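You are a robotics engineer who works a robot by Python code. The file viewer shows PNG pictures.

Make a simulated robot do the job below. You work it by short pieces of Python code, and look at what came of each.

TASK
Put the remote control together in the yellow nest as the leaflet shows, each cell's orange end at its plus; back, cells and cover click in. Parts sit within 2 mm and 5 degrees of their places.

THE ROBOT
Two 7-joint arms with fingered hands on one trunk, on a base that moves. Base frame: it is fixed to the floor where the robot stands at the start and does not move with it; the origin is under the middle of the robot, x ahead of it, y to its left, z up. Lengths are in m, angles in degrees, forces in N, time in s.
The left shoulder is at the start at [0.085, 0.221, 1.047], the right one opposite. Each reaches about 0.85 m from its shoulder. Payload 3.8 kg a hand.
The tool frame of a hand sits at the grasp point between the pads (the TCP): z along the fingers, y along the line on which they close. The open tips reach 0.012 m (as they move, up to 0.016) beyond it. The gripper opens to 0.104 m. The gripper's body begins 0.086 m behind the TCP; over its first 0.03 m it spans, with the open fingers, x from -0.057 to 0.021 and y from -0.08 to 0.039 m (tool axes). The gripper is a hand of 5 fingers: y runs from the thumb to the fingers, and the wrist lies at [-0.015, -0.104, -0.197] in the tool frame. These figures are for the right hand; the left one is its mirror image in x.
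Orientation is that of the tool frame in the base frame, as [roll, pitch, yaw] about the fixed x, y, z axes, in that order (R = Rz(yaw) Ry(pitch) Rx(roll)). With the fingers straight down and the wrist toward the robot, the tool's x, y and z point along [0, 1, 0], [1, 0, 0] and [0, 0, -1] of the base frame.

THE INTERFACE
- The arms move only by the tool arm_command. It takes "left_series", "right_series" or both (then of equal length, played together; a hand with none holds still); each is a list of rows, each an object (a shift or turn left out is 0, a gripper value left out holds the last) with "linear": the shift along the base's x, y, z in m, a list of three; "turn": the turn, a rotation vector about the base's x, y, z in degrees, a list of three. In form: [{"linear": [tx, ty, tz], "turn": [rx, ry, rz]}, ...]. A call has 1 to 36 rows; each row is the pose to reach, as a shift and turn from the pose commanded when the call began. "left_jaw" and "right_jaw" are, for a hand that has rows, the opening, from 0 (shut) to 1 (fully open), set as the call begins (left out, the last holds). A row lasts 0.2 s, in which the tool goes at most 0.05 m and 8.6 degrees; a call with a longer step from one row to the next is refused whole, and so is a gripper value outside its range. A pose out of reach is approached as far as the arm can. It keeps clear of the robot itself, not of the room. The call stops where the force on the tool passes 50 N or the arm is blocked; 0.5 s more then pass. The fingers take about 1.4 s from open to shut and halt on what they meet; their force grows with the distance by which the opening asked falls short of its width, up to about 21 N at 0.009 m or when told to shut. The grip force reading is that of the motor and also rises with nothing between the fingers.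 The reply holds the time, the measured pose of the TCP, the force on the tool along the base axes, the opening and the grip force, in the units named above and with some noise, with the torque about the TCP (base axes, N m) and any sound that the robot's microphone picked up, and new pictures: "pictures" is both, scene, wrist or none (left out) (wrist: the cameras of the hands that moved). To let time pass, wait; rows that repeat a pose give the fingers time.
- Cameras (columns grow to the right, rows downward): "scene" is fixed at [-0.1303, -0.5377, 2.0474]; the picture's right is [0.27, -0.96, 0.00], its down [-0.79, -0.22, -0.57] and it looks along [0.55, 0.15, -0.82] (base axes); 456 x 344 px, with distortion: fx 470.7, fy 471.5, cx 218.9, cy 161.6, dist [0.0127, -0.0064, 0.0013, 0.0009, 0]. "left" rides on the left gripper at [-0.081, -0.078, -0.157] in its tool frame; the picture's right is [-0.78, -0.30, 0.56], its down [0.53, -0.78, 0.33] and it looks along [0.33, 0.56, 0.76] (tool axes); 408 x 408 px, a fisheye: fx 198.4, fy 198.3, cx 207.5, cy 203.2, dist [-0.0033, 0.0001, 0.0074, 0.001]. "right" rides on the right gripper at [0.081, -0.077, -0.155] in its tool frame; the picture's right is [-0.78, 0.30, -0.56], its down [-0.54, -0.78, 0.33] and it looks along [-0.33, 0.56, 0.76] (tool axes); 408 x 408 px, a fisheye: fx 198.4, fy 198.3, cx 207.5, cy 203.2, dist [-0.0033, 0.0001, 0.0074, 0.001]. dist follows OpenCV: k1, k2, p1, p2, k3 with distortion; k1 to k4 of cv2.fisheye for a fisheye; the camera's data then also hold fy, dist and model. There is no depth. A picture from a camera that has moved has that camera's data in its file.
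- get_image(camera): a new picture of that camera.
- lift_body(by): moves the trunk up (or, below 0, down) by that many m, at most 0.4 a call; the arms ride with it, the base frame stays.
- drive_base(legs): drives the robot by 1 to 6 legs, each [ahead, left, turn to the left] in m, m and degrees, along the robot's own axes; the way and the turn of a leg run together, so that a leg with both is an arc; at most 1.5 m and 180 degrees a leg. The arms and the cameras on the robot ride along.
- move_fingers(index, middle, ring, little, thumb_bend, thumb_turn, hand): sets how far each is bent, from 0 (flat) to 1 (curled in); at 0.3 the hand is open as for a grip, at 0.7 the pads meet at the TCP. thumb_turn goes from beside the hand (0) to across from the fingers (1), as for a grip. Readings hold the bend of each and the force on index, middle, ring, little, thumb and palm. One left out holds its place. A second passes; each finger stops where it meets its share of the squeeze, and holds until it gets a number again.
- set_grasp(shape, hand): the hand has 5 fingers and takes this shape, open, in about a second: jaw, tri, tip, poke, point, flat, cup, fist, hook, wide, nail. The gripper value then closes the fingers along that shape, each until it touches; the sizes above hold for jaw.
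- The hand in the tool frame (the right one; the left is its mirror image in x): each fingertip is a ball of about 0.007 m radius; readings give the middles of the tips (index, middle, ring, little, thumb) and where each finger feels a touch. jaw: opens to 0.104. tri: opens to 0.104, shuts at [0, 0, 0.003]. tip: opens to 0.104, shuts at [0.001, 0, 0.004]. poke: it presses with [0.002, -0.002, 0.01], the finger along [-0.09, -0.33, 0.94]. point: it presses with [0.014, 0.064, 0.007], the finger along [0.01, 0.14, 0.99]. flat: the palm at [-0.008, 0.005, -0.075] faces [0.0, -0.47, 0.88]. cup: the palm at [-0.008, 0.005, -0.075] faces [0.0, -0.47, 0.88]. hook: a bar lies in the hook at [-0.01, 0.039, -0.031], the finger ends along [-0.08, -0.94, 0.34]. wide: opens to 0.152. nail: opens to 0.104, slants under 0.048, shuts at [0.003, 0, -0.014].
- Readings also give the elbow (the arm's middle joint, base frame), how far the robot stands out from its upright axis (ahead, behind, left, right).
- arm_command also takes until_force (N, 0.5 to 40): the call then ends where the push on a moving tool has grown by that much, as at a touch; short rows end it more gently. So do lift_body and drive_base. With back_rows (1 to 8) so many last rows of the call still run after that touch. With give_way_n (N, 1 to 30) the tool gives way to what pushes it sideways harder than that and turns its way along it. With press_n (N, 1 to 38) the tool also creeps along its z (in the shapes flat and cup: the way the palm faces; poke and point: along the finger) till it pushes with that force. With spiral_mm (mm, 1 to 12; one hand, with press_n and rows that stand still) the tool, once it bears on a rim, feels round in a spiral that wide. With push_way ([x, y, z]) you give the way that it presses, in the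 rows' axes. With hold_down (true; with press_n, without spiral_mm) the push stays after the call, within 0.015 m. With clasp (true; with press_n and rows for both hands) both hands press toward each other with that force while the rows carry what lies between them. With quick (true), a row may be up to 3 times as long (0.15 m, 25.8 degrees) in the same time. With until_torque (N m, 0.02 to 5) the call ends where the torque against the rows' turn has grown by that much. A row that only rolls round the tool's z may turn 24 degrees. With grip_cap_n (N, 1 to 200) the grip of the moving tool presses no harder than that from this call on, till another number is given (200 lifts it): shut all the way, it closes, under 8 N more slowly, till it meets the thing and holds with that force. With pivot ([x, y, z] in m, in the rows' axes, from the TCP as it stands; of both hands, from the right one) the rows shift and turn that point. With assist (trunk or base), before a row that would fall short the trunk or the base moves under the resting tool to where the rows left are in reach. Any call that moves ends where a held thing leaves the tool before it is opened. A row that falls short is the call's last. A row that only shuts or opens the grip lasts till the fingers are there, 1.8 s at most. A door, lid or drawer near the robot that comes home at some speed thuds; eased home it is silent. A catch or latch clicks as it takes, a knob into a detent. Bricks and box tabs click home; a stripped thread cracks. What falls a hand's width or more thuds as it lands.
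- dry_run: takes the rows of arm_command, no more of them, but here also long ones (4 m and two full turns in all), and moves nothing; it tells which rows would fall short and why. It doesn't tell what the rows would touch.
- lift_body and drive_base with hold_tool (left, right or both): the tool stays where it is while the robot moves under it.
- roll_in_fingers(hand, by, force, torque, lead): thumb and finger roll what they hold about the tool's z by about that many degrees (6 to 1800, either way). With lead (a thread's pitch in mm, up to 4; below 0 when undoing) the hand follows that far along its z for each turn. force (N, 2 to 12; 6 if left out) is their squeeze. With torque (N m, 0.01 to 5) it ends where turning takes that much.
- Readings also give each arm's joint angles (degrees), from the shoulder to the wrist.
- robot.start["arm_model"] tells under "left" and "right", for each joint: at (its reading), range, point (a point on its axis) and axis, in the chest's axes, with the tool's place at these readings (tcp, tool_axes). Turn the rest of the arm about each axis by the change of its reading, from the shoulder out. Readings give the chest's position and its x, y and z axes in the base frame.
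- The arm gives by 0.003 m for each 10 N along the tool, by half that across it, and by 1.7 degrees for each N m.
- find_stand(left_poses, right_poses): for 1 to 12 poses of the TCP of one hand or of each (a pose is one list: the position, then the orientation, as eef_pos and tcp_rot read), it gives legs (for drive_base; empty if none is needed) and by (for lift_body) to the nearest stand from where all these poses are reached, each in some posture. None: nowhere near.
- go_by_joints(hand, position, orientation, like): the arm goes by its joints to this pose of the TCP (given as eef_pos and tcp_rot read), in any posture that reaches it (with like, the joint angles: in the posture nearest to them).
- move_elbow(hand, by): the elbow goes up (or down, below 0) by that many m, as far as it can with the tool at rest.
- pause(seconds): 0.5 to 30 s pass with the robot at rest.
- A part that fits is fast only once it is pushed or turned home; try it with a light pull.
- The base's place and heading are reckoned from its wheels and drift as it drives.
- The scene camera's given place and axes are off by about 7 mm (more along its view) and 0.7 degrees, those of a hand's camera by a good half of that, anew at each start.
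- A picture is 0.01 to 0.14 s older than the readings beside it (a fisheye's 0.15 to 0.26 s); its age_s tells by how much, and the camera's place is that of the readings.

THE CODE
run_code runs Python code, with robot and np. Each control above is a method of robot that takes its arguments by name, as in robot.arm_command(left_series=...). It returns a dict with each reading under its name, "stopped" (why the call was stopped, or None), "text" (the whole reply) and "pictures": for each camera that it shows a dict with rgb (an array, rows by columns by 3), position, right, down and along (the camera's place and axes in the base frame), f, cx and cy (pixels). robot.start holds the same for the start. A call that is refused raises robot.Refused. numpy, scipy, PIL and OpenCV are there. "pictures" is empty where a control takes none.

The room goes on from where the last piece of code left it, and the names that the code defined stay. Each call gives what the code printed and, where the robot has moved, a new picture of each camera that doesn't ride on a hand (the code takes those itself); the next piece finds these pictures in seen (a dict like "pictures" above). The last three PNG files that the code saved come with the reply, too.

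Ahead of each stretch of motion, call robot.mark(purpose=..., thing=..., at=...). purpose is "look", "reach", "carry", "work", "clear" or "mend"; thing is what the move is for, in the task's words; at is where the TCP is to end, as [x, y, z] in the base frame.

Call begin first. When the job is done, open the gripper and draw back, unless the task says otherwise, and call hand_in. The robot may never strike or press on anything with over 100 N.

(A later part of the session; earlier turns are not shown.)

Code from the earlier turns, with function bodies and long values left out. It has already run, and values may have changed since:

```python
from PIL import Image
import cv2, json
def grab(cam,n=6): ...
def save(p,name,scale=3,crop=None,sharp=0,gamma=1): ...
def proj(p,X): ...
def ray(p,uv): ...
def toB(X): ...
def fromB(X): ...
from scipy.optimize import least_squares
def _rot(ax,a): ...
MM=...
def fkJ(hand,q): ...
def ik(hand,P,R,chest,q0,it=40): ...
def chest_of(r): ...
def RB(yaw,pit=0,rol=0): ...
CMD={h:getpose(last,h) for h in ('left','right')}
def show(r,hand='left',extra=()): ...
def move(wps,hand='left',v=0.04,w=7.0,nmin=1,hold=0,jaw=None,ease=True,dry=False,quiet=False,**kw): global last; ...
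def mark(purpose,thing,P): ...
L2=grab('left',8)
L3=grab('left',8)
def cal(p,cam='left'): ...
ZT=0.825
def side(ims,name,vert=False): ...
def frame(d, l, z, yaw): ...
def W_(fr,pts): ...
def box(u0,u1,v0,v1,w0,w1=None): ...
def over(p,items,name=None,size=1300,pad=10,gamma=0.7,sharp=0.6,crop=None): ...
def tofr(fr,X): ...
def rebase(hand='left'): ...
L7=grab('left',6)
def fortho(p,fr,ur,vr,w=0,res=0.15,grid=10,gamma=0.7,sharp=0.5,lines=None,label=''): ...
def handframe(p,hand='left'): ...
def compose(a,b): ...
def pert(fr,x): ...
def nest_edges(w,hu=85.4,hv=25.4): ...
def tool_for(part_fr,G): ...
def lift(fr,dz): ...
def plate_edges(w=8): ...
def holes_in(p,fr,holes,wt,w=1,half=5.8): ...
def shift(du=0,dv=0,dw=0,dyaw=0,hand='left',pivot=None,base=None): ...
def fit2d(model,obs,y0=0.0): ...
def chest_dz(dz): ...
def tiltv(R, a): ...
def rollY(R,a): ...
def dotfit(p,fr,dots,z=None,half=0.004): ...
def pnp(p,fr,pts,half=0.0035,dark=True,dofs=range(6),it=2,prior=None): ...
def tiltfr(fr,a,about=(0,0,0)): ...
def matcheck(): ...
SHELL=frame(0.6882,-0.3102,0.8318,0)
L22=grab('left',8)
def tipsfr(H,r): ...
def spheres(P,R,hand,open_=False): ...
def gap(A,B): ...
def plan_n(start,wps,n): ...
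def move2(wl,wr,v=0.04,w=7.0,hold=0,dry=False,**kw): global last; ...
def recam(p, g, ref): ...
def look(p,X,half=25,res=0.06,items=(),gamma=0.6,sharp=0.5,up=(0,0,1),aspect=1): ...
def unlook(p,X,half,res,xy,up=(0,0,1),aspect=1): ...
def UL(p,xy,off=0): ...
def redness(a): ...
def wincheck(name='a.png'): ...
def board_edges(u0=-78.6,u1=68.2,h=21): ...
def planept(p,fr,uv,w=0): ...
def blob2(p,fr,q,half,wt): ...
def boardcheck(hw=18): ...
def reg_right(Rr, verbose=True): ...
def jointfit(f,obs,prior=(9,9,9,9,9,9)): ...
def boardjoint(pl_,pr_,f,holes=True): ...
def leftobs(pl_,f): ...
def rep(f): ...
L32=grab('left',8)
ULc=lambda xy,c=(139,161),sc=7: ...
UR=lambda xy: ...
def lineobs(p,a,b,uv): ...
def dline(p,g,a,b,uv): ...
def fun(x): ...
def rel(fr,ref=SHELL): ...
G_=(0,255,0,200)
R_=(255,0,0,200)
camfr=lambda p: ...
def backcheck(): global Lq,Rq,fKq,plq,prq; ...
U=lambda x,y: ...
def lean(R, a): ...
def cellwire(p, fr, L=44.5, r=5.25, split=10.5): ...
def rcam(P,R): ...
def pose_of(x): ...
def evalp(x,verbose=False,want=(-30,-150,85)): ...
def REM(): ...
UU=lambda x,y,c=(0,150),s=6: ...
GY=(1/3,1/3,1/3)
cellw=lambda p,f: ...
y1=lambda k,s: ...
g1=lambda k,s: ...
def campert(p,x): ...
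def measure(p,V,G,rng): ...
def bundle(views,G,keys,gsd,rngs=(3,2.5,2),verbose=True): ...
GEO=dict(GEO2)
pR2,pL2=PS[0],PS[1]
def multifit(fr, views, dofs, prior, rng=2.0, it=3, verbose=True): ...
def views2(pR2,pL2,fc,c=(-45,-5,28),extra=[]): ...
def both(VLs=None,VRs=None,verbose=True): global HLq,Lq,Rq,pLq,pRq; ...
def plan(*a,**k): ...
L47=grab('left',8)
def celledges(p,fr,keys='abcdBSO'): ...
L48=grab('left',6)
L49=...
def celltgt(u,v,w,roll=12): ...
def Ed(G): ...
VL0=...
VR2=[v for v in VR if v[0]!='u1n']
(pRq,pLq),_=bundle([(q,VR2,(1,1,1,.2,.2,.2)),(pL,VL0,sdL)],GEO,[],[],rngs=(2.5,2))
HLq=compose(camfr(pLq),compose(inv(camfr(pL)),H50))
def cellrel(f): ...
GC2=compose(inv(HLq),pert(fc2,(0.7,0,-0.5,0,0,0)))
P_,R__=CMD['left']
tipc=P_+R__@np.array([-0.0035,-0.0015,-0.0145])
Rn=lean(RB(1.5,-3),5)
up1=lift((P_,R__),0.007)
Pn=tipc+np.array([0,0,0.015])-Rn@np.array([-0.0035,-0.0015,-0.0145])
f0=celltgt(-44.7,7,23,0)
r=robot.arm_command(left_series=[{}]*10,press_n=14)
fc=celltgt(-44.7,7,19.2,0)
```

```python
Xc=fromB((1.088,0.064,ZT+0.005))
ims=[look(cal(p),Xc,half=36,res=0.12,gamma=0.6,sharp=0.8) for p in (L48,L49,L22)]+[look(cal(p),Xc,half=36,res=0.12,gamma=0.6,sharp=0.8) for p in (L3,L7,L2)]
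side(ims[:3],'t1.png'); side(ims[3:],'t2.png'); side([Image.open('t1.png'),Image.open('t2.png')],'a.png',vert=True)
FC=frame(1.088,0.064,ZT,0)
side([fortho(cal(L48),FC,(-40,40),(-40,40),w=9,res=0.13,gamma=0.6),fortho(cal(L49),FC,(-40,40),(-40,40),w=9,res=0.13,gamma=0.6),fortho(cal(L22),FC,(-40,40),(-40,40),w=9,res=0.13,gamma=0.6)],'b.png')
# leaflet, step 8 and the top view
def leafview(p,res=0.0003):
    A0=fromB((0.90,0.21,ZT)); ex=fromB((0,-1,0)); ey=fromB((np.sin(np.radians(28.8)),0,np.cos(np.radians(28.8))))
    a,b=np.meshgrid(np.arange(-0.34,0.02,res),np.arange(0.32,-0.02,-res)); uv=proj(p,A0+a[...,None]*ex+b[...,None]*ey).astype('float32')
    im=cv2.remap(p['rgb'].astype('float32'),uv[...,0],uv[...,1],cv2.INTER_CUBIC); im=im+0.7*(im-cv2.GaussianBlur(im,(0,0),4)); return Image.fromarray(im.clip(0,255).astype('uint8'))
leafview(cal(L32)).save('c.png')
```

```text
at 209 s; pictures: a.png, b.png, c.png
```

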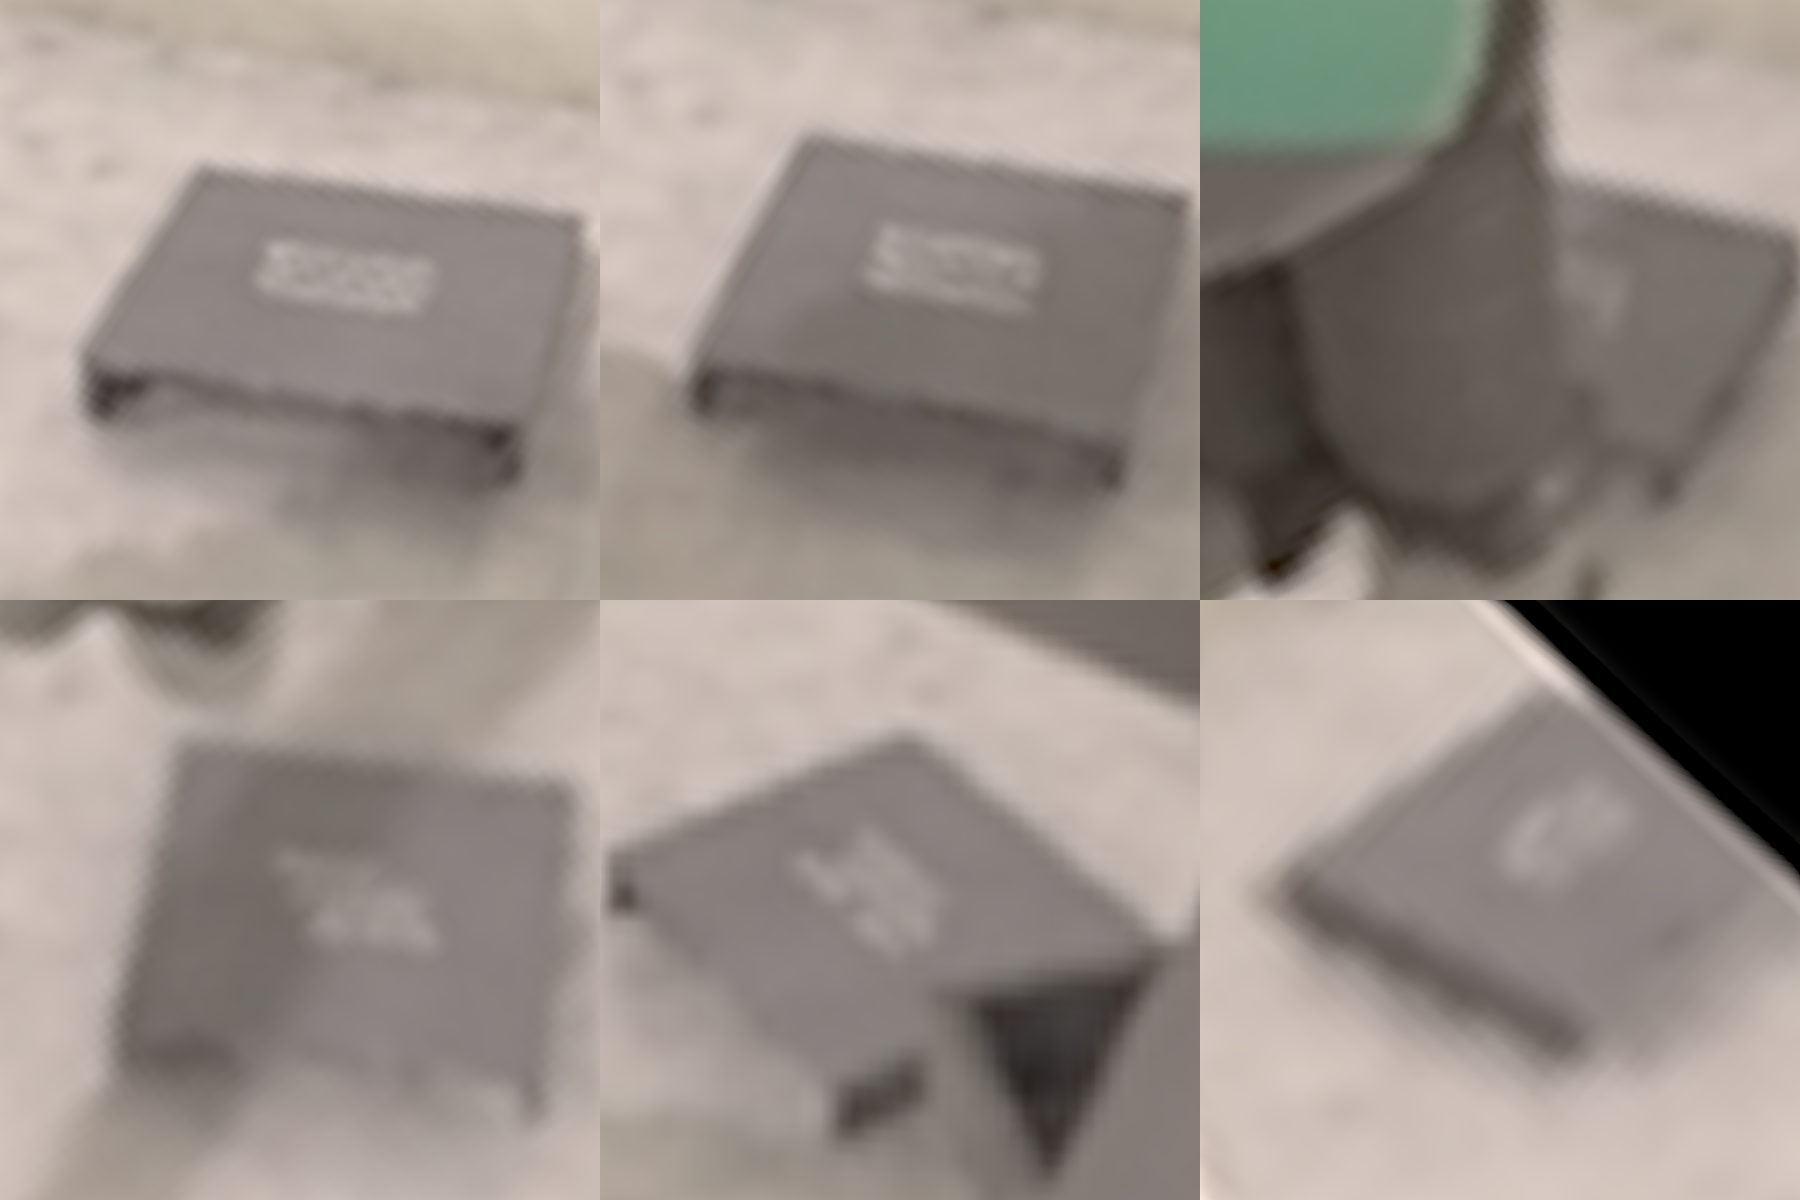

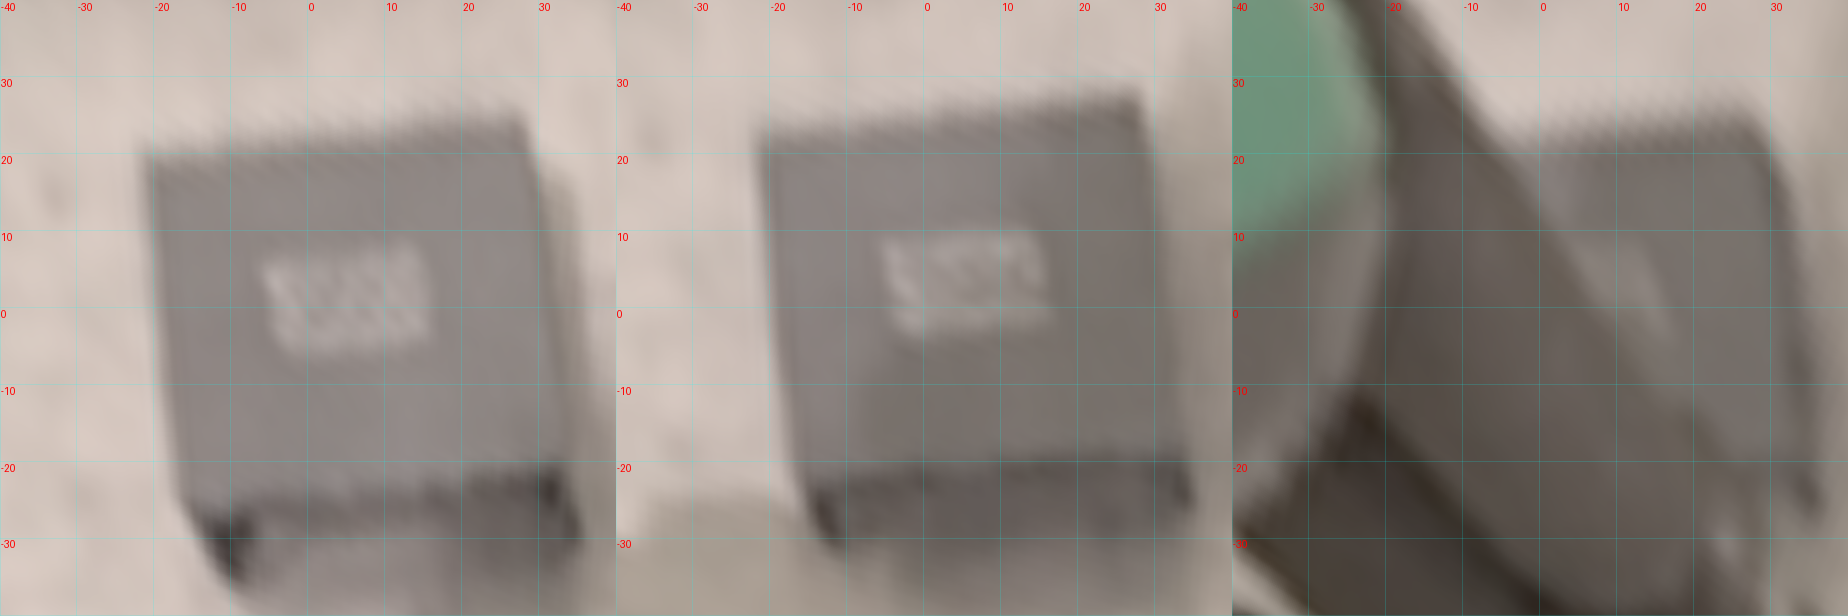

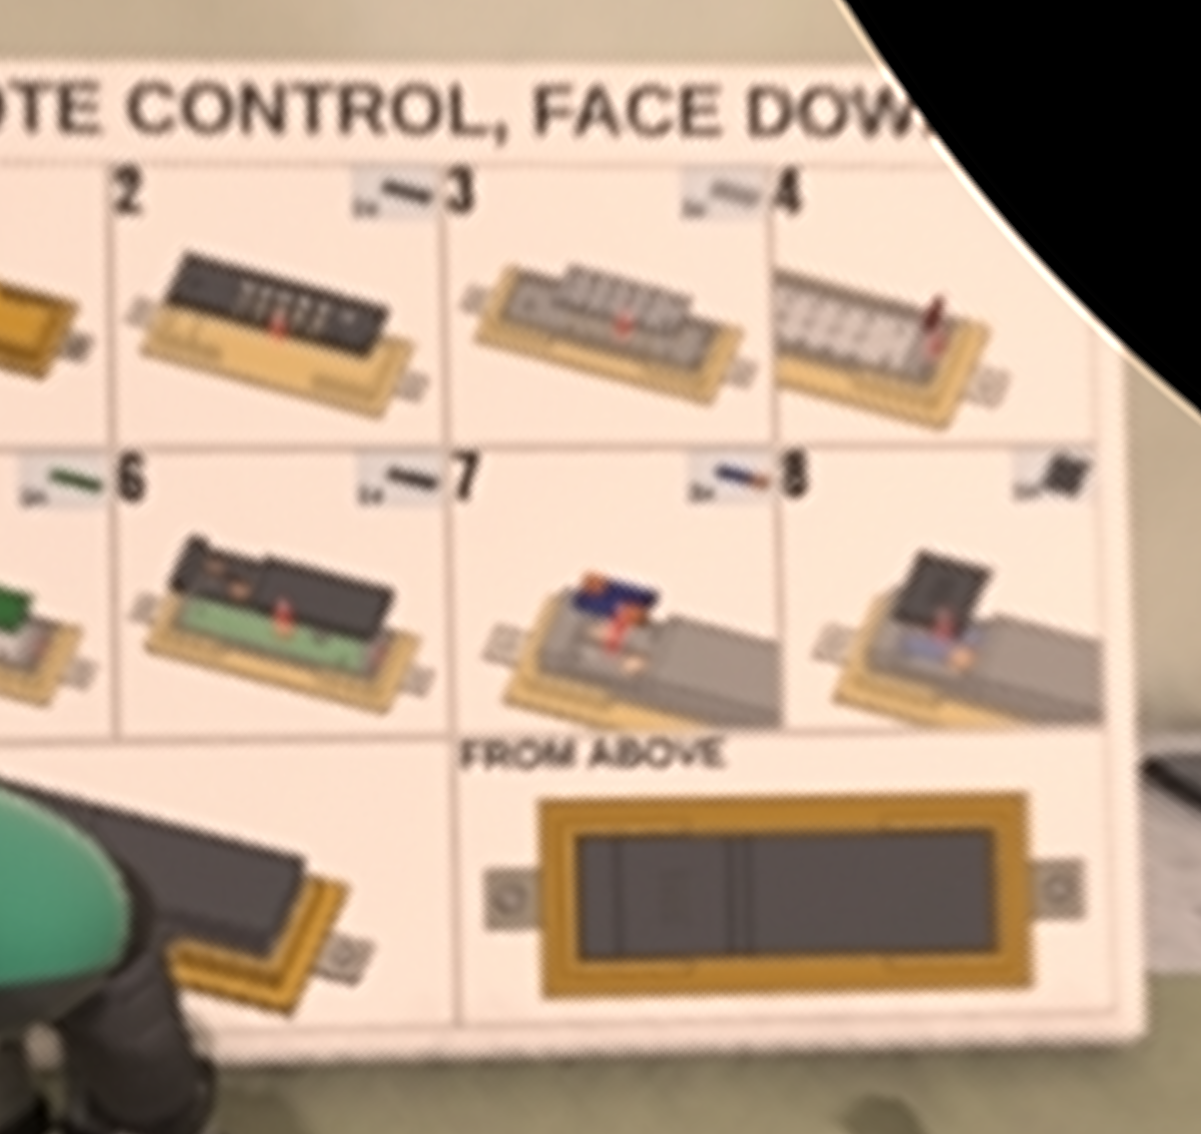

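```python
rebase(); ch=chest_of(r); qL=np.array(r['left_joint angles'])
CV=frame(1.0895,0.0585,ZT,5.5)
Ea,Eb=fromB((0.903,0.2095,ZT)),fromB((1.045,0.2095,ZT+0.263)); EP=np.linspace(Ea,Eb,60)
for ln in (0,10,15,20,25,30):
    R_c=lean(RB(-84.5),ln); P_c=CV[0]+[0,0,0.011]
    q,e,m=ik('left',P_c,R_c,ch,[110,45,-95,40,120,-60,-45],it=60); Q=fkJ('left',q)[3]@ch[1].T+ch[0]
    S=spheres(P_c,R_c,'left'); Sb=np.array([toB(s[:3]) for s in S])
    wr=P_c+R_c@np.array([0.015,-0.104,-0.197]); fa=np.linspace(Q[3],wr,40)
    print(ln,'ik',q.round(0),round(e,1),round(m,1),'elbow',toB(Q[3]),'wrist',toB(wr),'wrist-edge',np.linalg.norm(EP-wr,axis=1).min().round(3),'forearm-edge',np.linalg.norm(EP[:,None]-fa[None],axis=2).min().round(3),'wall',(1.159-Sb[:,0]-S[:,3]).min().round(3))
    move([shift(dw=45),(fromB((0.88,-0.10,0.92)),lean(RB(-45),ln/2)),(P_c+[0,0,0.05]-fromB((0.02,0,0)),R_c),(P_c,R_c)],dry=True,v=0.045,w=8)
```

```text
0 ik [113.  21. -88.  -0. 127. -91. -88.] 84.4 -2.0 elbow [0.6833 0.0971 1.01  ] wrist [1.0945 0.1635 1.0298] wrist-edge 0.083 forearm-edge 0.058 wall 0.004
17 left hand would fall short: row 13, 14, 15, 16, 17 (row 13: the arm is stretched; short by 0.011 m and 2.0 degrees; no clear posture reaches the last pose from here; it does with the base 0.2 m ahead and 0.0 to the left; with assist the robot looks for a place from which the rows are in reach)
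left fingertips at the last pose, as now bent (base frame): [[0.921, -0.577, 0.841], [0.933, -0.579, 0.885], [0.949, -0.586, 0.891], [0.96, -0.59, 0.896], [0.926, -0.569, 0.842]]
10 ik [112.  22. -87.   4. 125. -83. -93.] 51.5 1.7 elbow [0.6833 0.1068 1.0081] wrist [1.0602 0.1602 1.0294] wrist-edge 0.063 forearm-edge 0.055 wall 0.021
17 left hand would fall short: row 14, 15, 16, 17 (row 14: the arm is stretched; short by 0.015 m and 3.0 degrees; no clear posture reaches the last pose from here; it does with the base 0.1 m ahead and 0.0 to the left; it does with the tool turned by [-15.0, -26.0, 0.0] degrees about the base axes; with assist the robot looks for a place from which the rows are in reach)
left fingertips at the last pose, as now bent (base frame): [[0.918, -0.576, 0.84], [0.924, -0.574, 0.886], [0.939, -0.58, 0.895], [0.949, -0.584, 0.902], [0.924, -0.568, 0.841]]
15 ik [112.  24. -86.   7. 123. -78. -94.] 33.8 5.2 elbow [0.683  0.1159 1.0071] wrist [1.0432 0.1585 1.0269] wrist-edge 0.057 forearm-edge 0.054 wall 0.028
17 left hand would fall short: row 15, 16, 17 (row 15: the arm is stretched; short by 0.022 m and 4.0 degrees; no clear posture reaches the last pose from here; it does with the base 0.1 m ahead and 0.0 to the left; it does with the tool turned by [7.0, -29.0, 6.0] degrees about the base axes; with assist the robot looks for a place from which the rows are in reach)
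left fingertips at the last pose, as now bent (base frame): [[0.917, -0.576, 0.839], [0.92, -0.571, 0.885], [0.933, -0.577, 0.895], [0.943, -0.58, 0.903], [0.923, -0.567, 0.841]]
20 ik [111.  29. -86.  17. 122. -71. -94.] 17.7 14.7 elbow [0.6806 0.1416 1.0044] wrist [1.0265 0.1569 1.023 ] wrist-edge 0.054 forearm-edge 0.053 wall 0.034
17 left hand would fall short: row 16, 17 (row 16: the arm is stretched; short by 0.03 m and 0.0 degrees; the last pose is in reach with the trunk moved by -0.05 m; with assist the robot looks for a place from which the rows are in reach)
left fingertips at the last pose, as now bent (base frame): [[0.916, -0.575, 0.839], [0.915, -0.569, 0.884], [0.928, -0.574, 0.896], [0.937, -0.577, 0.905], [0.922, -0.567, 0.84]]
25 ik [111.  27. -84.  13. 121. -69. -98.] 0.0 10.9 elbow [0.6819 0.1316 1.0045] wrist [1.0102 0.1553 1.0177] wrist-edge 0.054 forearm-edge 0.054 wall 0.04
17 every row is in reach
left fingertips at the last pose, as now bent (base frame): [[0.915, -0.574, 0.838], [0.911, -0.566, 0.883], [0.923, -0.571, 0.896], [0.931, -0.573, 0.905], [0.921, -0.566, 0.839]]
30 ik [106.  40. -75.  37. 110. -60. -90.] 0.0 35.1 elbow [0.6683 0.1938 0.9861] wrist [0.9944 0.1538 1.0109] wrist-edge 0.057 forearm-edge 0.057 wall 0.046
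17 every row is in reach
left fingertips at the last pose, as now bent (base frame): [[0.915, -0.574, 0.837], [0.906, -0.564, 0.881], [0.918, -0.568, 0.895], [0.925, -0.57, 0.905], [0.92, -0.565, 0.838]]
at 209 s; pictures: scene
```

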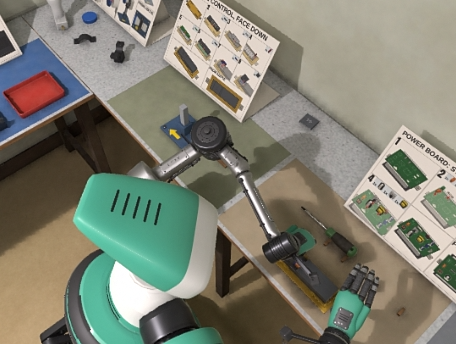

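```python
LEANC=29
R_c=lean(RB(-84.5),LEANC); tipo=np.array([-0.002,0,-0.012])
P_c=CV[0]+[0,0,0.008]-R_c@tipo
Ph=P_c+fromB((-0.018,0,0.04))+[0,0,0.006]
wps=[shift(dw=50),(fromB((0.88,-0.10,0.92)),lean(RB(-45),LEANC/2)),(Ph,R_c)]
print(toB(P_c)); move(wps+[(P_c+[0,0,0.02],R_c),(P_c,R_c)],dry=True,v=0.045,w=8)
```

```text
[1.097  0.0592 0.8203]
17 every row is in reach
left fingertips at the last pose, as now bent (base frame): [[0.921, -0.578, 0.825], [0.914, -0.568, 0.869], [0.925, -0.572, 0.882], [0.933, -0.575, 0.893], [0.927, -0.569, 0.826]]
at 209 s; pictures: scene
```

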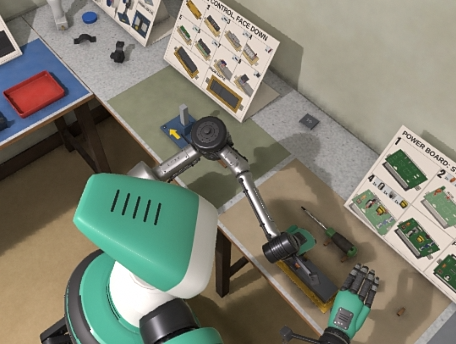

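```python
mark('clear','cell',wps[0][0])
r=move([shift(dw=14)],v=0.014,ease=False,quiet=True)
mark('reach','cover',P_c)
r=move(wps,v=0.04,w=8,jaw=0.6)
L51=grab('left',8); H51=handframe(L51); print(toB(H51[0]),r['left_fingertips'])
R51=grab('right',10); q=dict(pR2); q['rgb']=R51['rgb']; (pR51,),_=bundle([(q,VR2,(1,1,1,.2,.2,.2))],GEO,[],[],rngs=(2.5,2),verbose=False)
look(pR51,W_(SHELL,(-45,0,22)),half=22,res=0.06,aspect=1.8,gamma=0.55,items=[(SHELL,REM(),(0,255,0,100)),cellw(pR51,pert(SHELL,(-46.4,-7,19.2,0,0,0))),cellw(pR51,celltgt(-44.6,7,19.2,0))]).save('r.png')
p=cal(L51); CH=9.5
CW=lambda h=9.5:box(-25,25,-22.7,22.7,0,h)
over(p,[(CV,CW(),G_)]+tipsfr(H51,r),'l.png',pad=25)
Sp=grab('scene',4); save(Sp,'s.png',6,crop=(190,60,370,200),gamma=0.8,sharp=0.5)
```

```text
t 213.0 left B [1.0772 0.059  0.8589] rol/pit/yaw [ 29.3  -0.2 -84.3] F [0.0, -0.2, -0.4] w 0.0621 gf 0.0 ff [0.0, 0.0, 0.1, 0.0, 0.0, 0.0] q [110.4, 43.7, -81.4, 44.1, 112.6, -60.6, -85.0] elb [0.6637 0.212  1.0044] stopped: None
   >> left joints allow a turn about the tool's z of: [10.0, -40.0]
[1.0768 0.0579 0.8596] [[-0.0004, 0.0376, -0.0019], [0.0084, -0.0034, -0.0464], [0.0257, -0.0072, -0.0549], [0.0356, -0.0092, -0.0616], [0.0003, -0.0398, -0.0033]]
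at 213 s; pictures: scene, r.png, l.png, s.png
```

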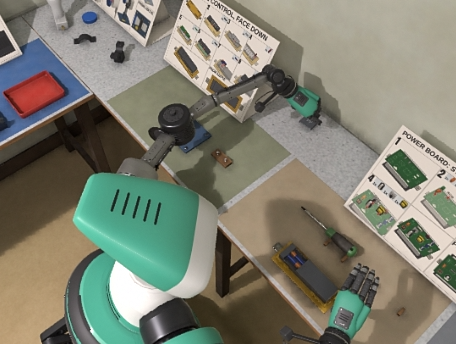

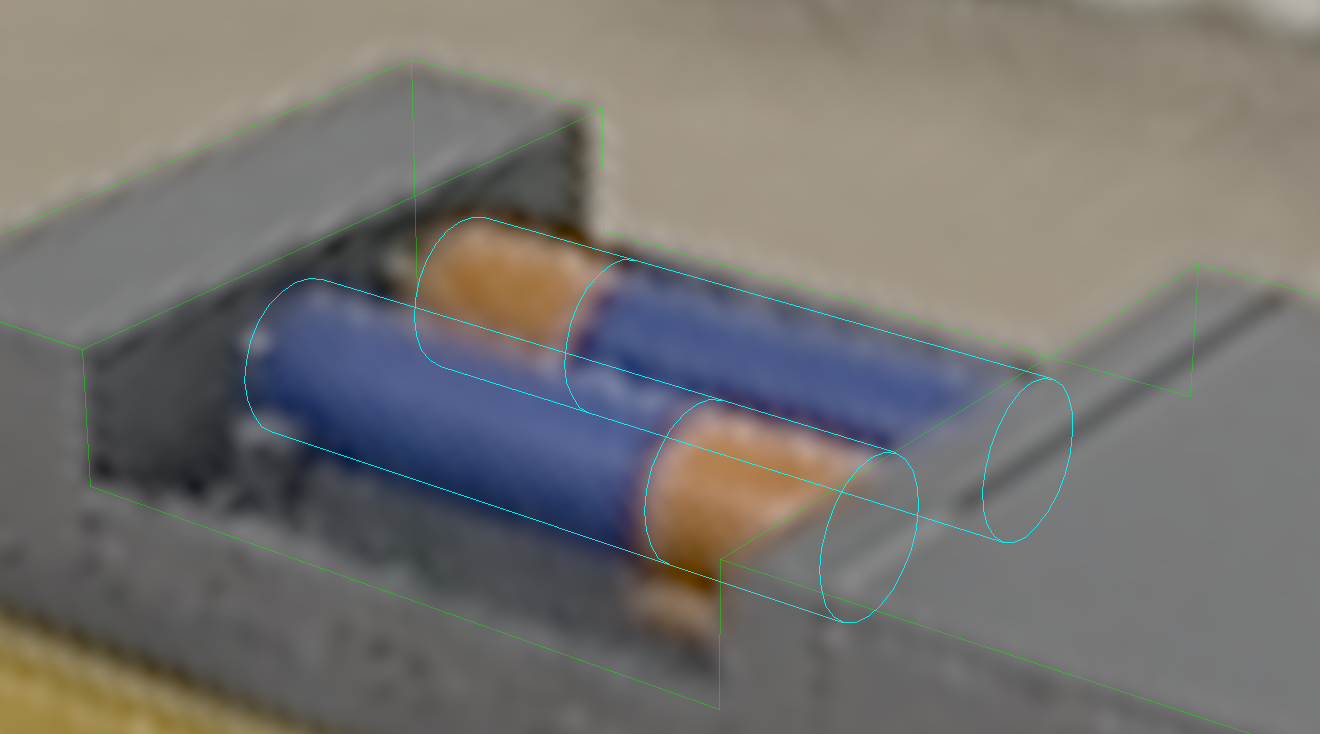

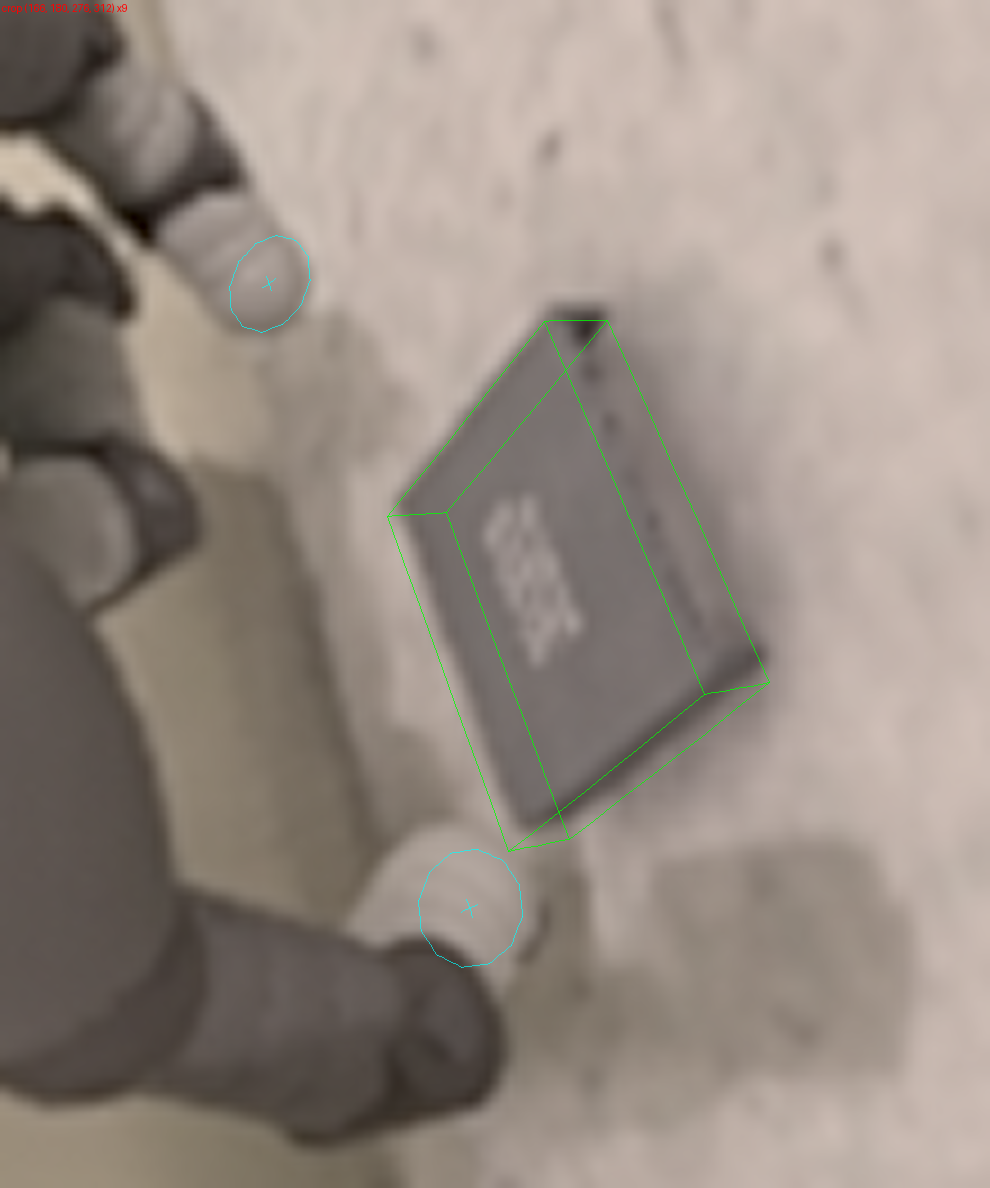

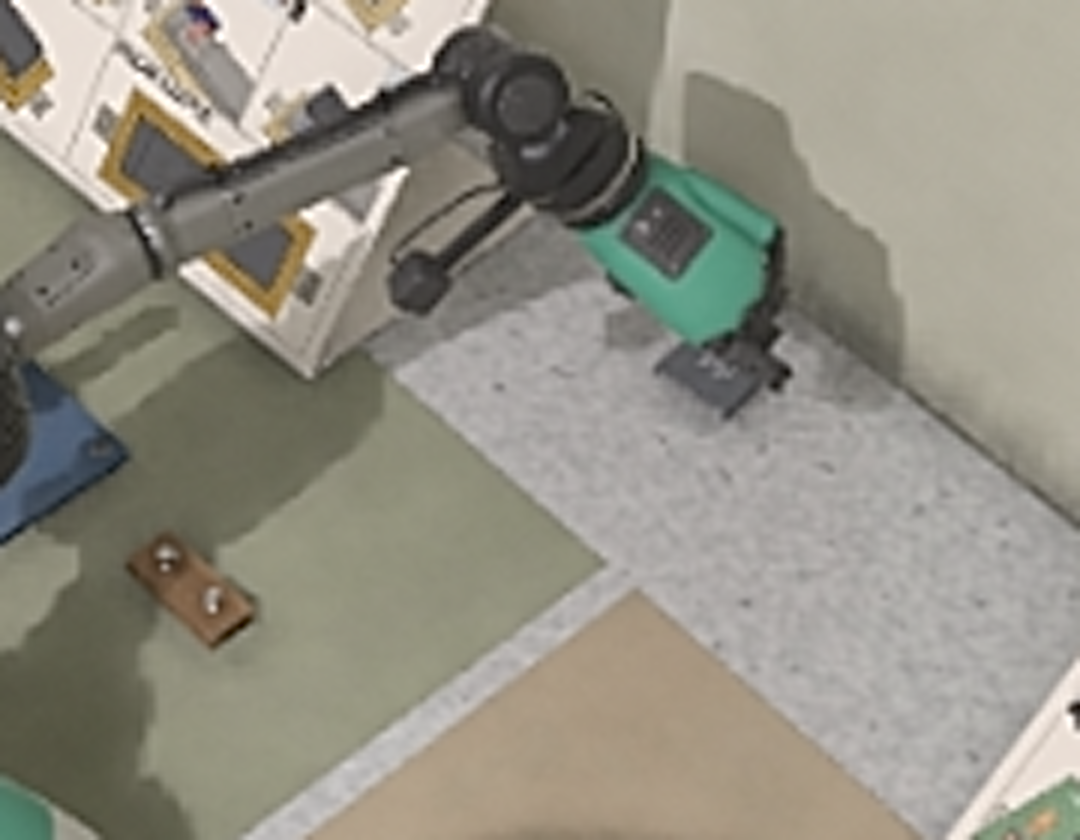

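```python
def covedges(h=8.5,hw=25,hl=22.6):
    return dict(far=((-20,hl,h),(20,hl,h),(0,1,0),1,GY),right=((hw,-18,h),(hw,18,h),(1,0,0),1,GY),leftb=((-hw,-16,0),(-hw,16,0),(-1,0,0),1,GY),leftt=((-hw,-16,h),(-hw,16,h),(-1,0,0),1,GY),
                near=((-18,-hl,h),(18,-hl,h),(0,-1,0),-1,GY),nrv=((hw,-hl,1.5),(hw,-hl,h-1.5),(1,0,0),1,GY))
p=cal(L51)
for h in (7,8,9,10):
    E=covedges(h); f=multifit(pert(CV,(2,-1,0,0,0,0)),[(p,lambda p,f:[E[k] for k in ('far','right','leftb','nrv')])],(0,1,5),(5,5,2),rng=2.5,verbose=False)
    print(h,rel(f,CV))
I1=look(p,W_(CV,(2,0,4)),half=30,res=0.07,aspect=1.3,gamma=0.8,sharp=1.0); I1.save('l.png')
wr=H51[0]+H51[1]@np.array([0.015,-0.104,-0.197]); I0=(np.zeros(3),np.eye(3))
def cross(X,s=0.01): return [[(X-s*e)*1000,(X+s*e)*1000] for e in (fromB((1,0,0)),fromB((0,1,0)),np.array([0,0,1.]))]
it_=[(I0,cross(wr,0.045),G_),(I0,[[Ea*1000,Eb*1000]],R_)]
side([over(cal(Sp,'scene'),it_,size=800,pad=20),over(pR51,it_,size=800,pad=20)],'s.png'); print(toB(wr))
```

```text
7 [2.74 0.22 0.   0.   0.   0.39]
8 [ 2.13 -0.84  0.    0.    0.    0.32]
9 [ 1.68 -1.82  0.    0.    0.   -0.09]
10 [ 1.01 -2.99  0.    0.    0.   -0.29]
[0.984  0.1527 1.0392]
at 213 s; pictures: l.png, s.png
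```

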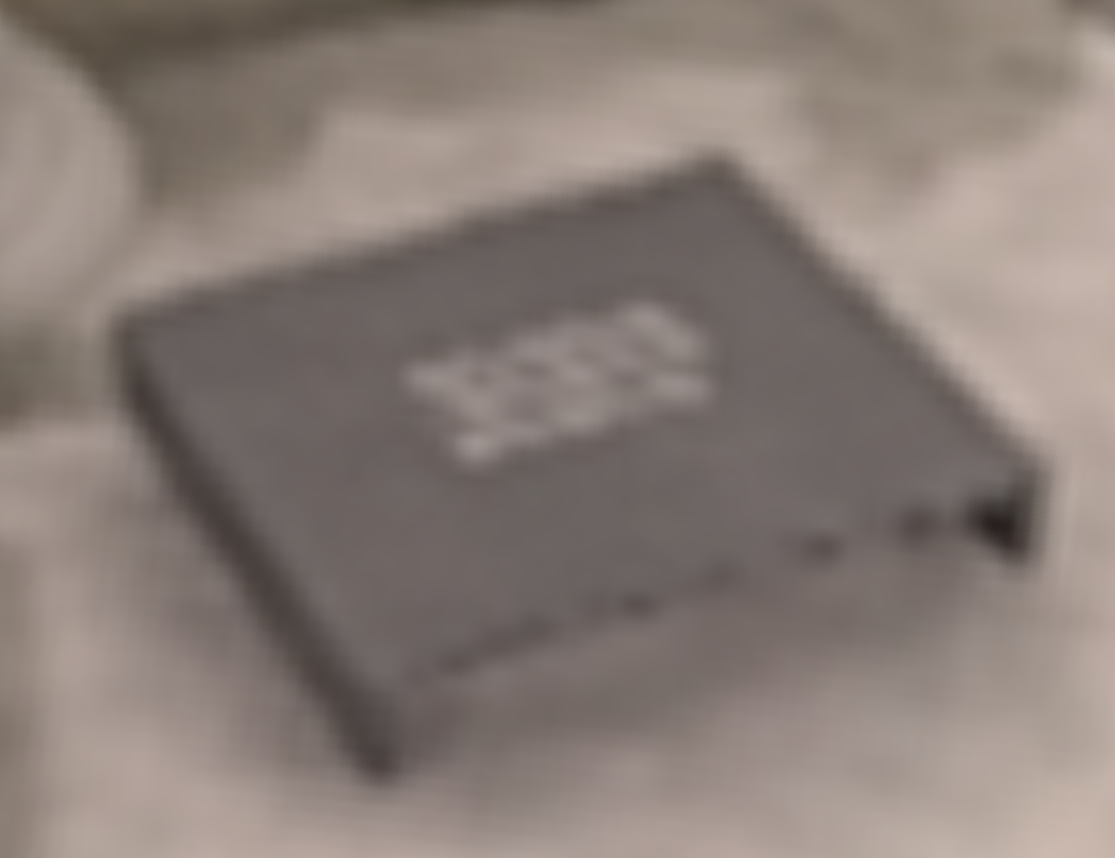

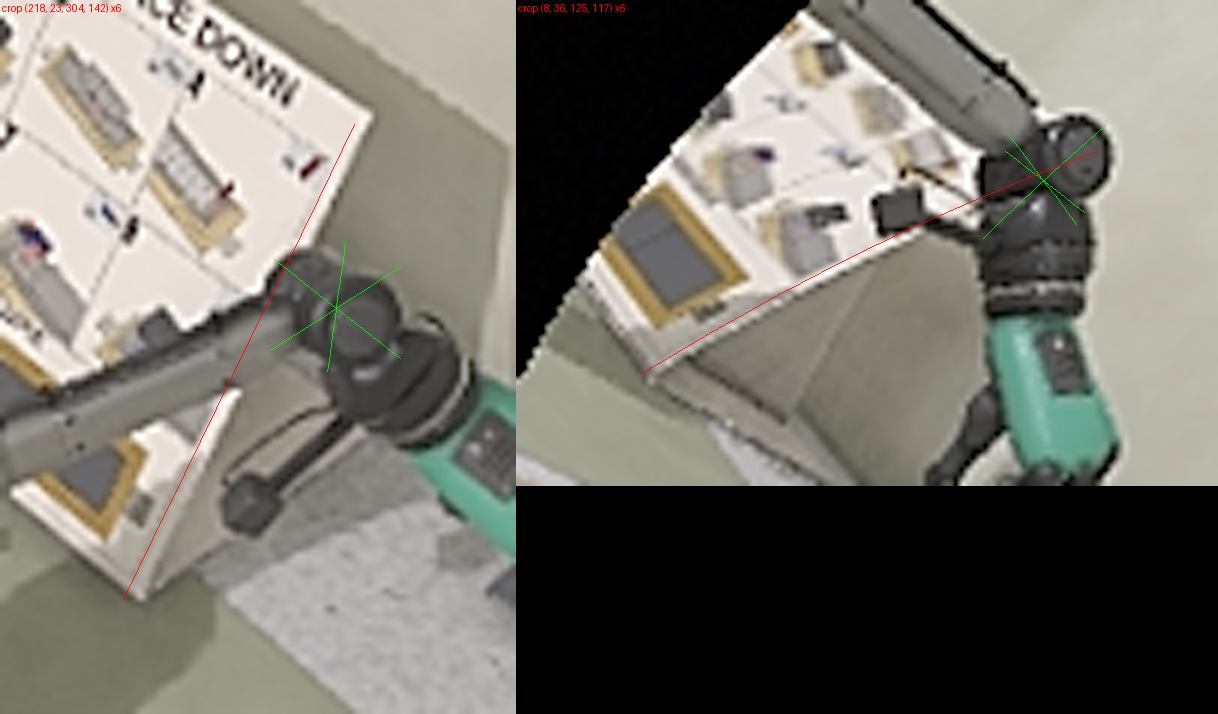

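```python
def joints(hand,q,ch):
    ax,pt,at,tcp,TA,rg=MM[hand]; R=np.eye(3); t=np.zeros(3); W=[];Q=[]
    for i in range(7):
        W.append(R@ax[i]); Q.append(R@pt[i]+t); Ri=_rot(ax[i],np.radians(q[i]-at[i])); t=R@(pt[i]-Ri@pt[i])+t; R=R@Ri
    return np.array(Q)@ch[1].T+ch[0],np.array(W)@ch[1].T
ch=chest_of(r); Q,W=joints('left',r['left_joint angles'],ch)
for i in range(3,7): print(i+1,toB(Q[i]),toB(W[i]))
def axes_it(Q,W): return [(I0,[[(Q[i]-0.045*W[i])*1000,(Q[i]+0.045*W[i])*1000]],c) for i,c in ((4,(0,255,255,255)),(5,G_),(6,R_))]
Q46,W46=joints('left',[114.5,12.8,-86.4,73.6,131.2,-94.5,-98.9],ch)
side([over(cal(Sp,'scene'),axes_it(Q,W),size=600,pad=12),over(pR51,axes_it(Q,W),size=600,pad=12),over(pR2,axes_it(Q46,W46),size=600,pad=12)],'s.png')
# leaflet edge from the left camera's pictures at the second cell
ims=[over(cal(p),[(I0,[[Ea*1000,Eb*1000]],R_),(I0,[[(Ea-fromB((0,0.01,0)))*1000,(Eb-fromB((0,0.01,0)))*1000]],G_)],size=800,pad=12) for p in (L47,L32)]
side(ims,'a.png')
```

```text
4 [0.6618 0.212  1.0036] [ 0.087  -0.1361 -0.9869]
5 [0.7704 0.2125 1.0131] [-0.9568  0.2645 -0.1208]
6 [0.9838 0.1535 1.0401] [-0.2895 -0.8291  0.4783]
7 [1.0084 0.1228 1.0016] [-0.4468  0.559   0.6985]
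at 213 s; pictures: s.png, a.png
```

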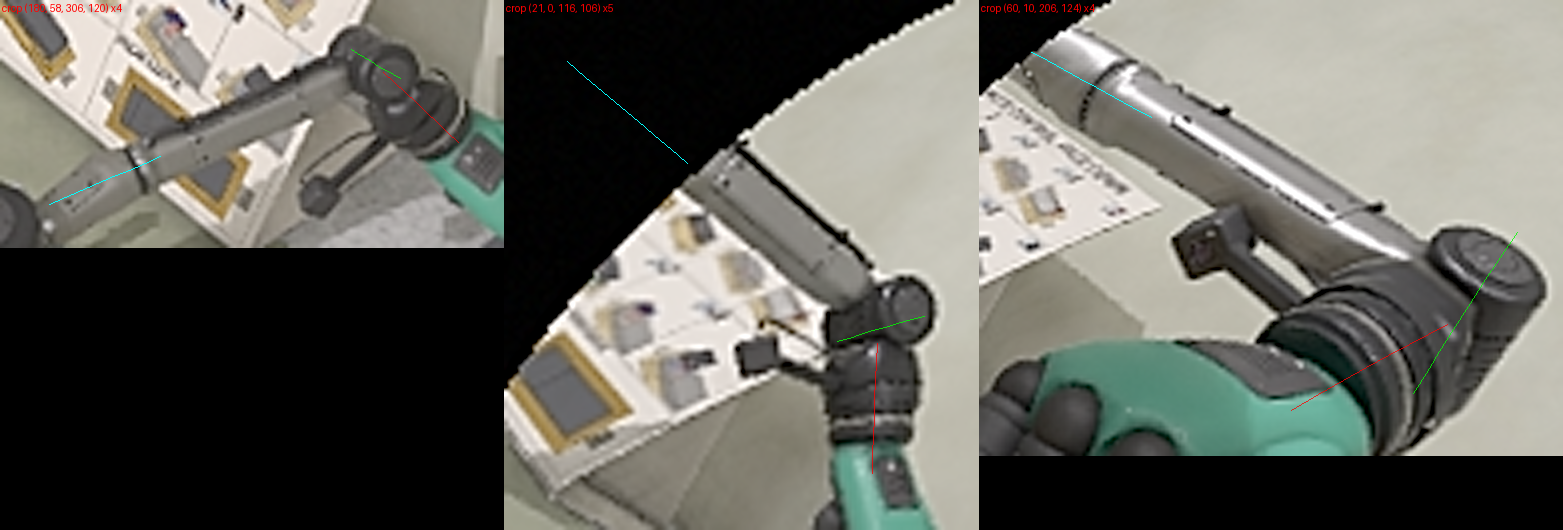

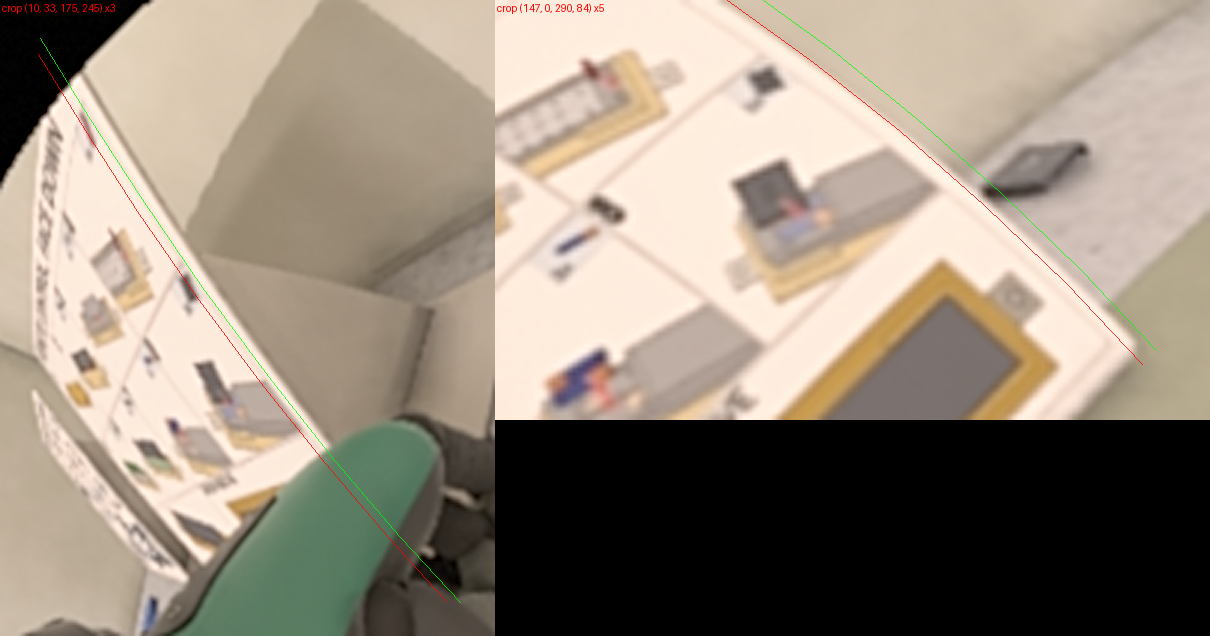

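```python
def crp(x,y,c,s): return np.array([c[0]+(x+0.5)/s-0.5,c[1]+(y+0.5)/s-0.5])
obsE=[(cal(L47),crp(80,72,(10,33),3)),(cal(L47),crp(200,258,(10,33),3)),(cal(L47),crp(328,442,(10,33),3)),
      (cal(L32),crp(1142-495,345,(147,0),5)),(cal(L32),crp(965-495,178,(147,0),5)),(cal(L32),crp(735-495,0,(147,0),5)),
      (cal(Sp,'scene'),crp(375,113,(218,23),6)),(cal(Sp,'scene'),crp(146,600,(218,23),6))]
def eline(x): return Ea+fromB((x[0],x[1],0))/1000,Eb+fromB((x[2],x[3],0))/1000
def ef(x):
    a,b=eline(x); out=[]
    for p_,uv in obsE:
        rr=ray(p_,uv); n=np.cross(rr,b-a); n/=np.linalg.norm(n); out.append((a-p_['position'])@n*1000)
    return np.r_[out,0.05*x]
s=least_squares(ef,np.zeros(4)); Ea2,Eb2=eline(s.x); print(toB(Ea2),toB(Eb2),s.fun.round(1))
LP=np.array([X+fromB((0,dl,0)) for X in np.linspace(Ea2,Eb2+(Eb2-Ea2)*0.02,70) for dl in np.arange(0,0.08,0.005)])
ap=Ea2+(Eb2-Ea2)*0.55; LP=np.vstack([LP,np.linspace(ap,fromB((1.13,toB(Ea2)[1],ZT)),40),np.linspace(Eb2,fromB((1.13,toB(Ea2)[1],ZT)),40)])
def cyl(c,a,h,rad):
    d=LP-c; t=np.abs(d@a); rr=np.linalg.norm(d-np.outer(d@a,a),axis=1); return np.hypot(np.maximum(t-h,0),np.maximum(rr-rad,0)).min()
def armclear(P,R,q0):
    q,e,m=ik('left',P,R,ch,q0,it=6); Q,W=joints('left',q,ch)
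    return dict(j6=round(cyl(Q[5],W[5],0.039,0.029),3),j7=round(cyl(Q[6],W[6],0.035,0.042),3),fore=round(cyl((Q[4]+Q[5])/2,W[4],0.11,0.03),3),e=round(e,1),q4=round(q[3]),elb=toB(Q[3]).round(2).tolist())
CV=pert(CV,(2.1,-0.8,0,0,0,0.3)); q0=r['left_joint angles']
print('now',armclear(*H51,q0))
for yw in (-84.2,-80,-77,-74):
    for ln in (29,34):
        R_c=lean(RB(yw),ln); P_c=CV[0]+[0,0,0.0085]-R_c@np.array([-0.001,0,-0.005])
        print(yw,ln,armclear(P_c,R_c,q0),armclear(P_c+[0,0,0.015],R_c,q0)['j6'])
```

```text
[0.9076 0.1996 0.8218] [1.0546 0.2058 1.0848] [-0.9 -0.9  1.8  0.4  0.6 -1.   0.9 -0.9  0.2 -0.5  0.5 -0.2]
now {'j6': np.float64(0.019), 'j7': np.float64(0.027), 'fore': np.float64(0.037), 'e': np.float64(0.0), 'q4': 44, 'elb': [0.66, 0.21, 1.0]}
-84.2 29 {'j6': np.float64(0.005), 'j7': np.float64(0.032), 'fore': np.float64(0.022), 'e': np.float64(0.0), 'q4': 33, 'elb': [0.67, 0.18, 0.99]} 0.008
-84.2 34 {'j6': np.float64(0.01), 'j7': np.float64(0.03), 'fore': np.float64(0.026), 'e': np.float64(0.0), 'q4': 45, 'elb': [0.66, 0.21, 0.99]} 0.014
-80 29 {'j6': np.float64(0.014), 'j7': np.float64(0.036), 'fore': np.float64(0.03), 'e': np.float64(0.0), 'q4': 40, 'elb': [0.67, 0.2, 0.99]} 0.017
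-80 34 {'j6': np.float64(0.022), 'j7': np.float64(0.035), 'fore': np.float64(0.036), 'e': np.float64(0.0), 'q4': 49, 'elb': [0.66, 0.22, 0.99]} 0.025
-77 29 {'j6': np.float64(0.022), 'j7': np.float64(0.039), 'fore': np.float64(0.036), 'e': np.float64(0.0), 'q4': 43, 'elb': [0.67, 0.2, 0.99]} 0.025
-77 34 {'j6': np.float64(0.03), 'j7': np.float64(0.04), 'fore': np.float64(0.042), 'e': np.float64(0.0), 'q4': 52, 'elb': [0.66, 0.22, 0.99]} 0.034
-74 29 {'j6': np.float64(0.029), 'j7': np.float64(0.042), 'fore': np.float64(0.043), 'e': np.float64(0.0), 'q4': 46, 'elb': [0.66, 0.21, 0.99]} 0.033
-74 34 {'j6': np.float64(0.039), 'j7': np.float64(0.044), 'fore': np.float64(0.049), 'e': np.float64(0.0), 'q4': 54, 'elb': [0.65, 0.23, 0.99]} 0.043
at 213 s; pictures: none, as the robot has not moved
```

```python
R_c=lean(RB(-78),28); P_c=CV[0]+[0,0,0.009]-R_c@np.array([-0.0003,-0.001,0.003])
print(armclear(P_c,R_c,q0),toB(P_c))
mark('reach','cover',P_c)
r=robot.set_grasp(shape='tip',hand='left'); rebase()
r=move([(P_c+[0,0,0.011],R_c)],v=0.008,w=3,nmin=4,jaw=0.6)
L52=grab('left',8); H52=handframe(L52); p=cal(L52); print(toB(H52[0]),r['left_fingertips'])
E=covedges(8); CV2=multifit(CV,[(p,lambda p,f:[E[k] for k in ('far','right','leftb','nrv')])],(0,1,5),(5,5,2),rng=2.5); print(rel(CV2,CV))
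print('tips rel cover',[tofr(CV2,H52[0]+H52[1]@np.array(r['left_fingertips'][i])).round(1) for i in (0,4)])
over(p,[(CV2,box(-25,25,-22.6,22.6,0,8),G_)]+tipsfr(H52,r),'l.png',pad=20,size=1100)
print(armclear(*H52,r['left_joint angles']))
```

```text
{'j6': np.float64(0.023), 'j7': np.float64(0.038), 'fore': np.float64(0.037), 'e': np.float64(0.0), 'q4': 43, 'elb': [0.67, 0.2, 1.0]} [1.088  0.0551 0.8336]
t 216.2 left B [1.0909 0.0544 0.8432] rol/pit/yaw [ 27.9   0.1 -78.1] F [0.7, -0.2, -0.2] w 0.0627 gf 0.0 ff [0.1, 0.0, 0.0, 0.1, 0.1, 0.0] q [109.5, 40.2, -82.3, 39.7, 110.3, -57.4, -79.8] elb [0.6692 0.1945 1.0002] stopped: None
   >> left joints allow a turn about the tool's z of: [10.0, -30.0]
[1.0911 0.0538 0.844 ] [[0.0003, 0.0383, 0.0035], [0.0084, -0.0034, -0.0464], [0.0257, -0.0072, -0.0549], [0.0372, -0.0078, -0.0613], [0.0002, -0.0388, 0.0029]]
res px [0.36, 0.2, 2.32, 0.27] str [5.7, 20.8, 1.8, 24.1] sd [0.46 0.81 2.17]
[2.63 0.29 0.   0.   0.   0.76]
tips rel cover [array([38.1,  7. , 19.3]), array([-38.7,  -0.3,  19.7])]
{'j6': np.float64(0.024), 'j7': np.float64(0.039), 'fore': np.float64(0.039), 'e': np.float64(0.0), 'q4': 40, 'elb': [0.67, 0.19, 1.0]}
at 216 s; pictures: scene, l.png
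```

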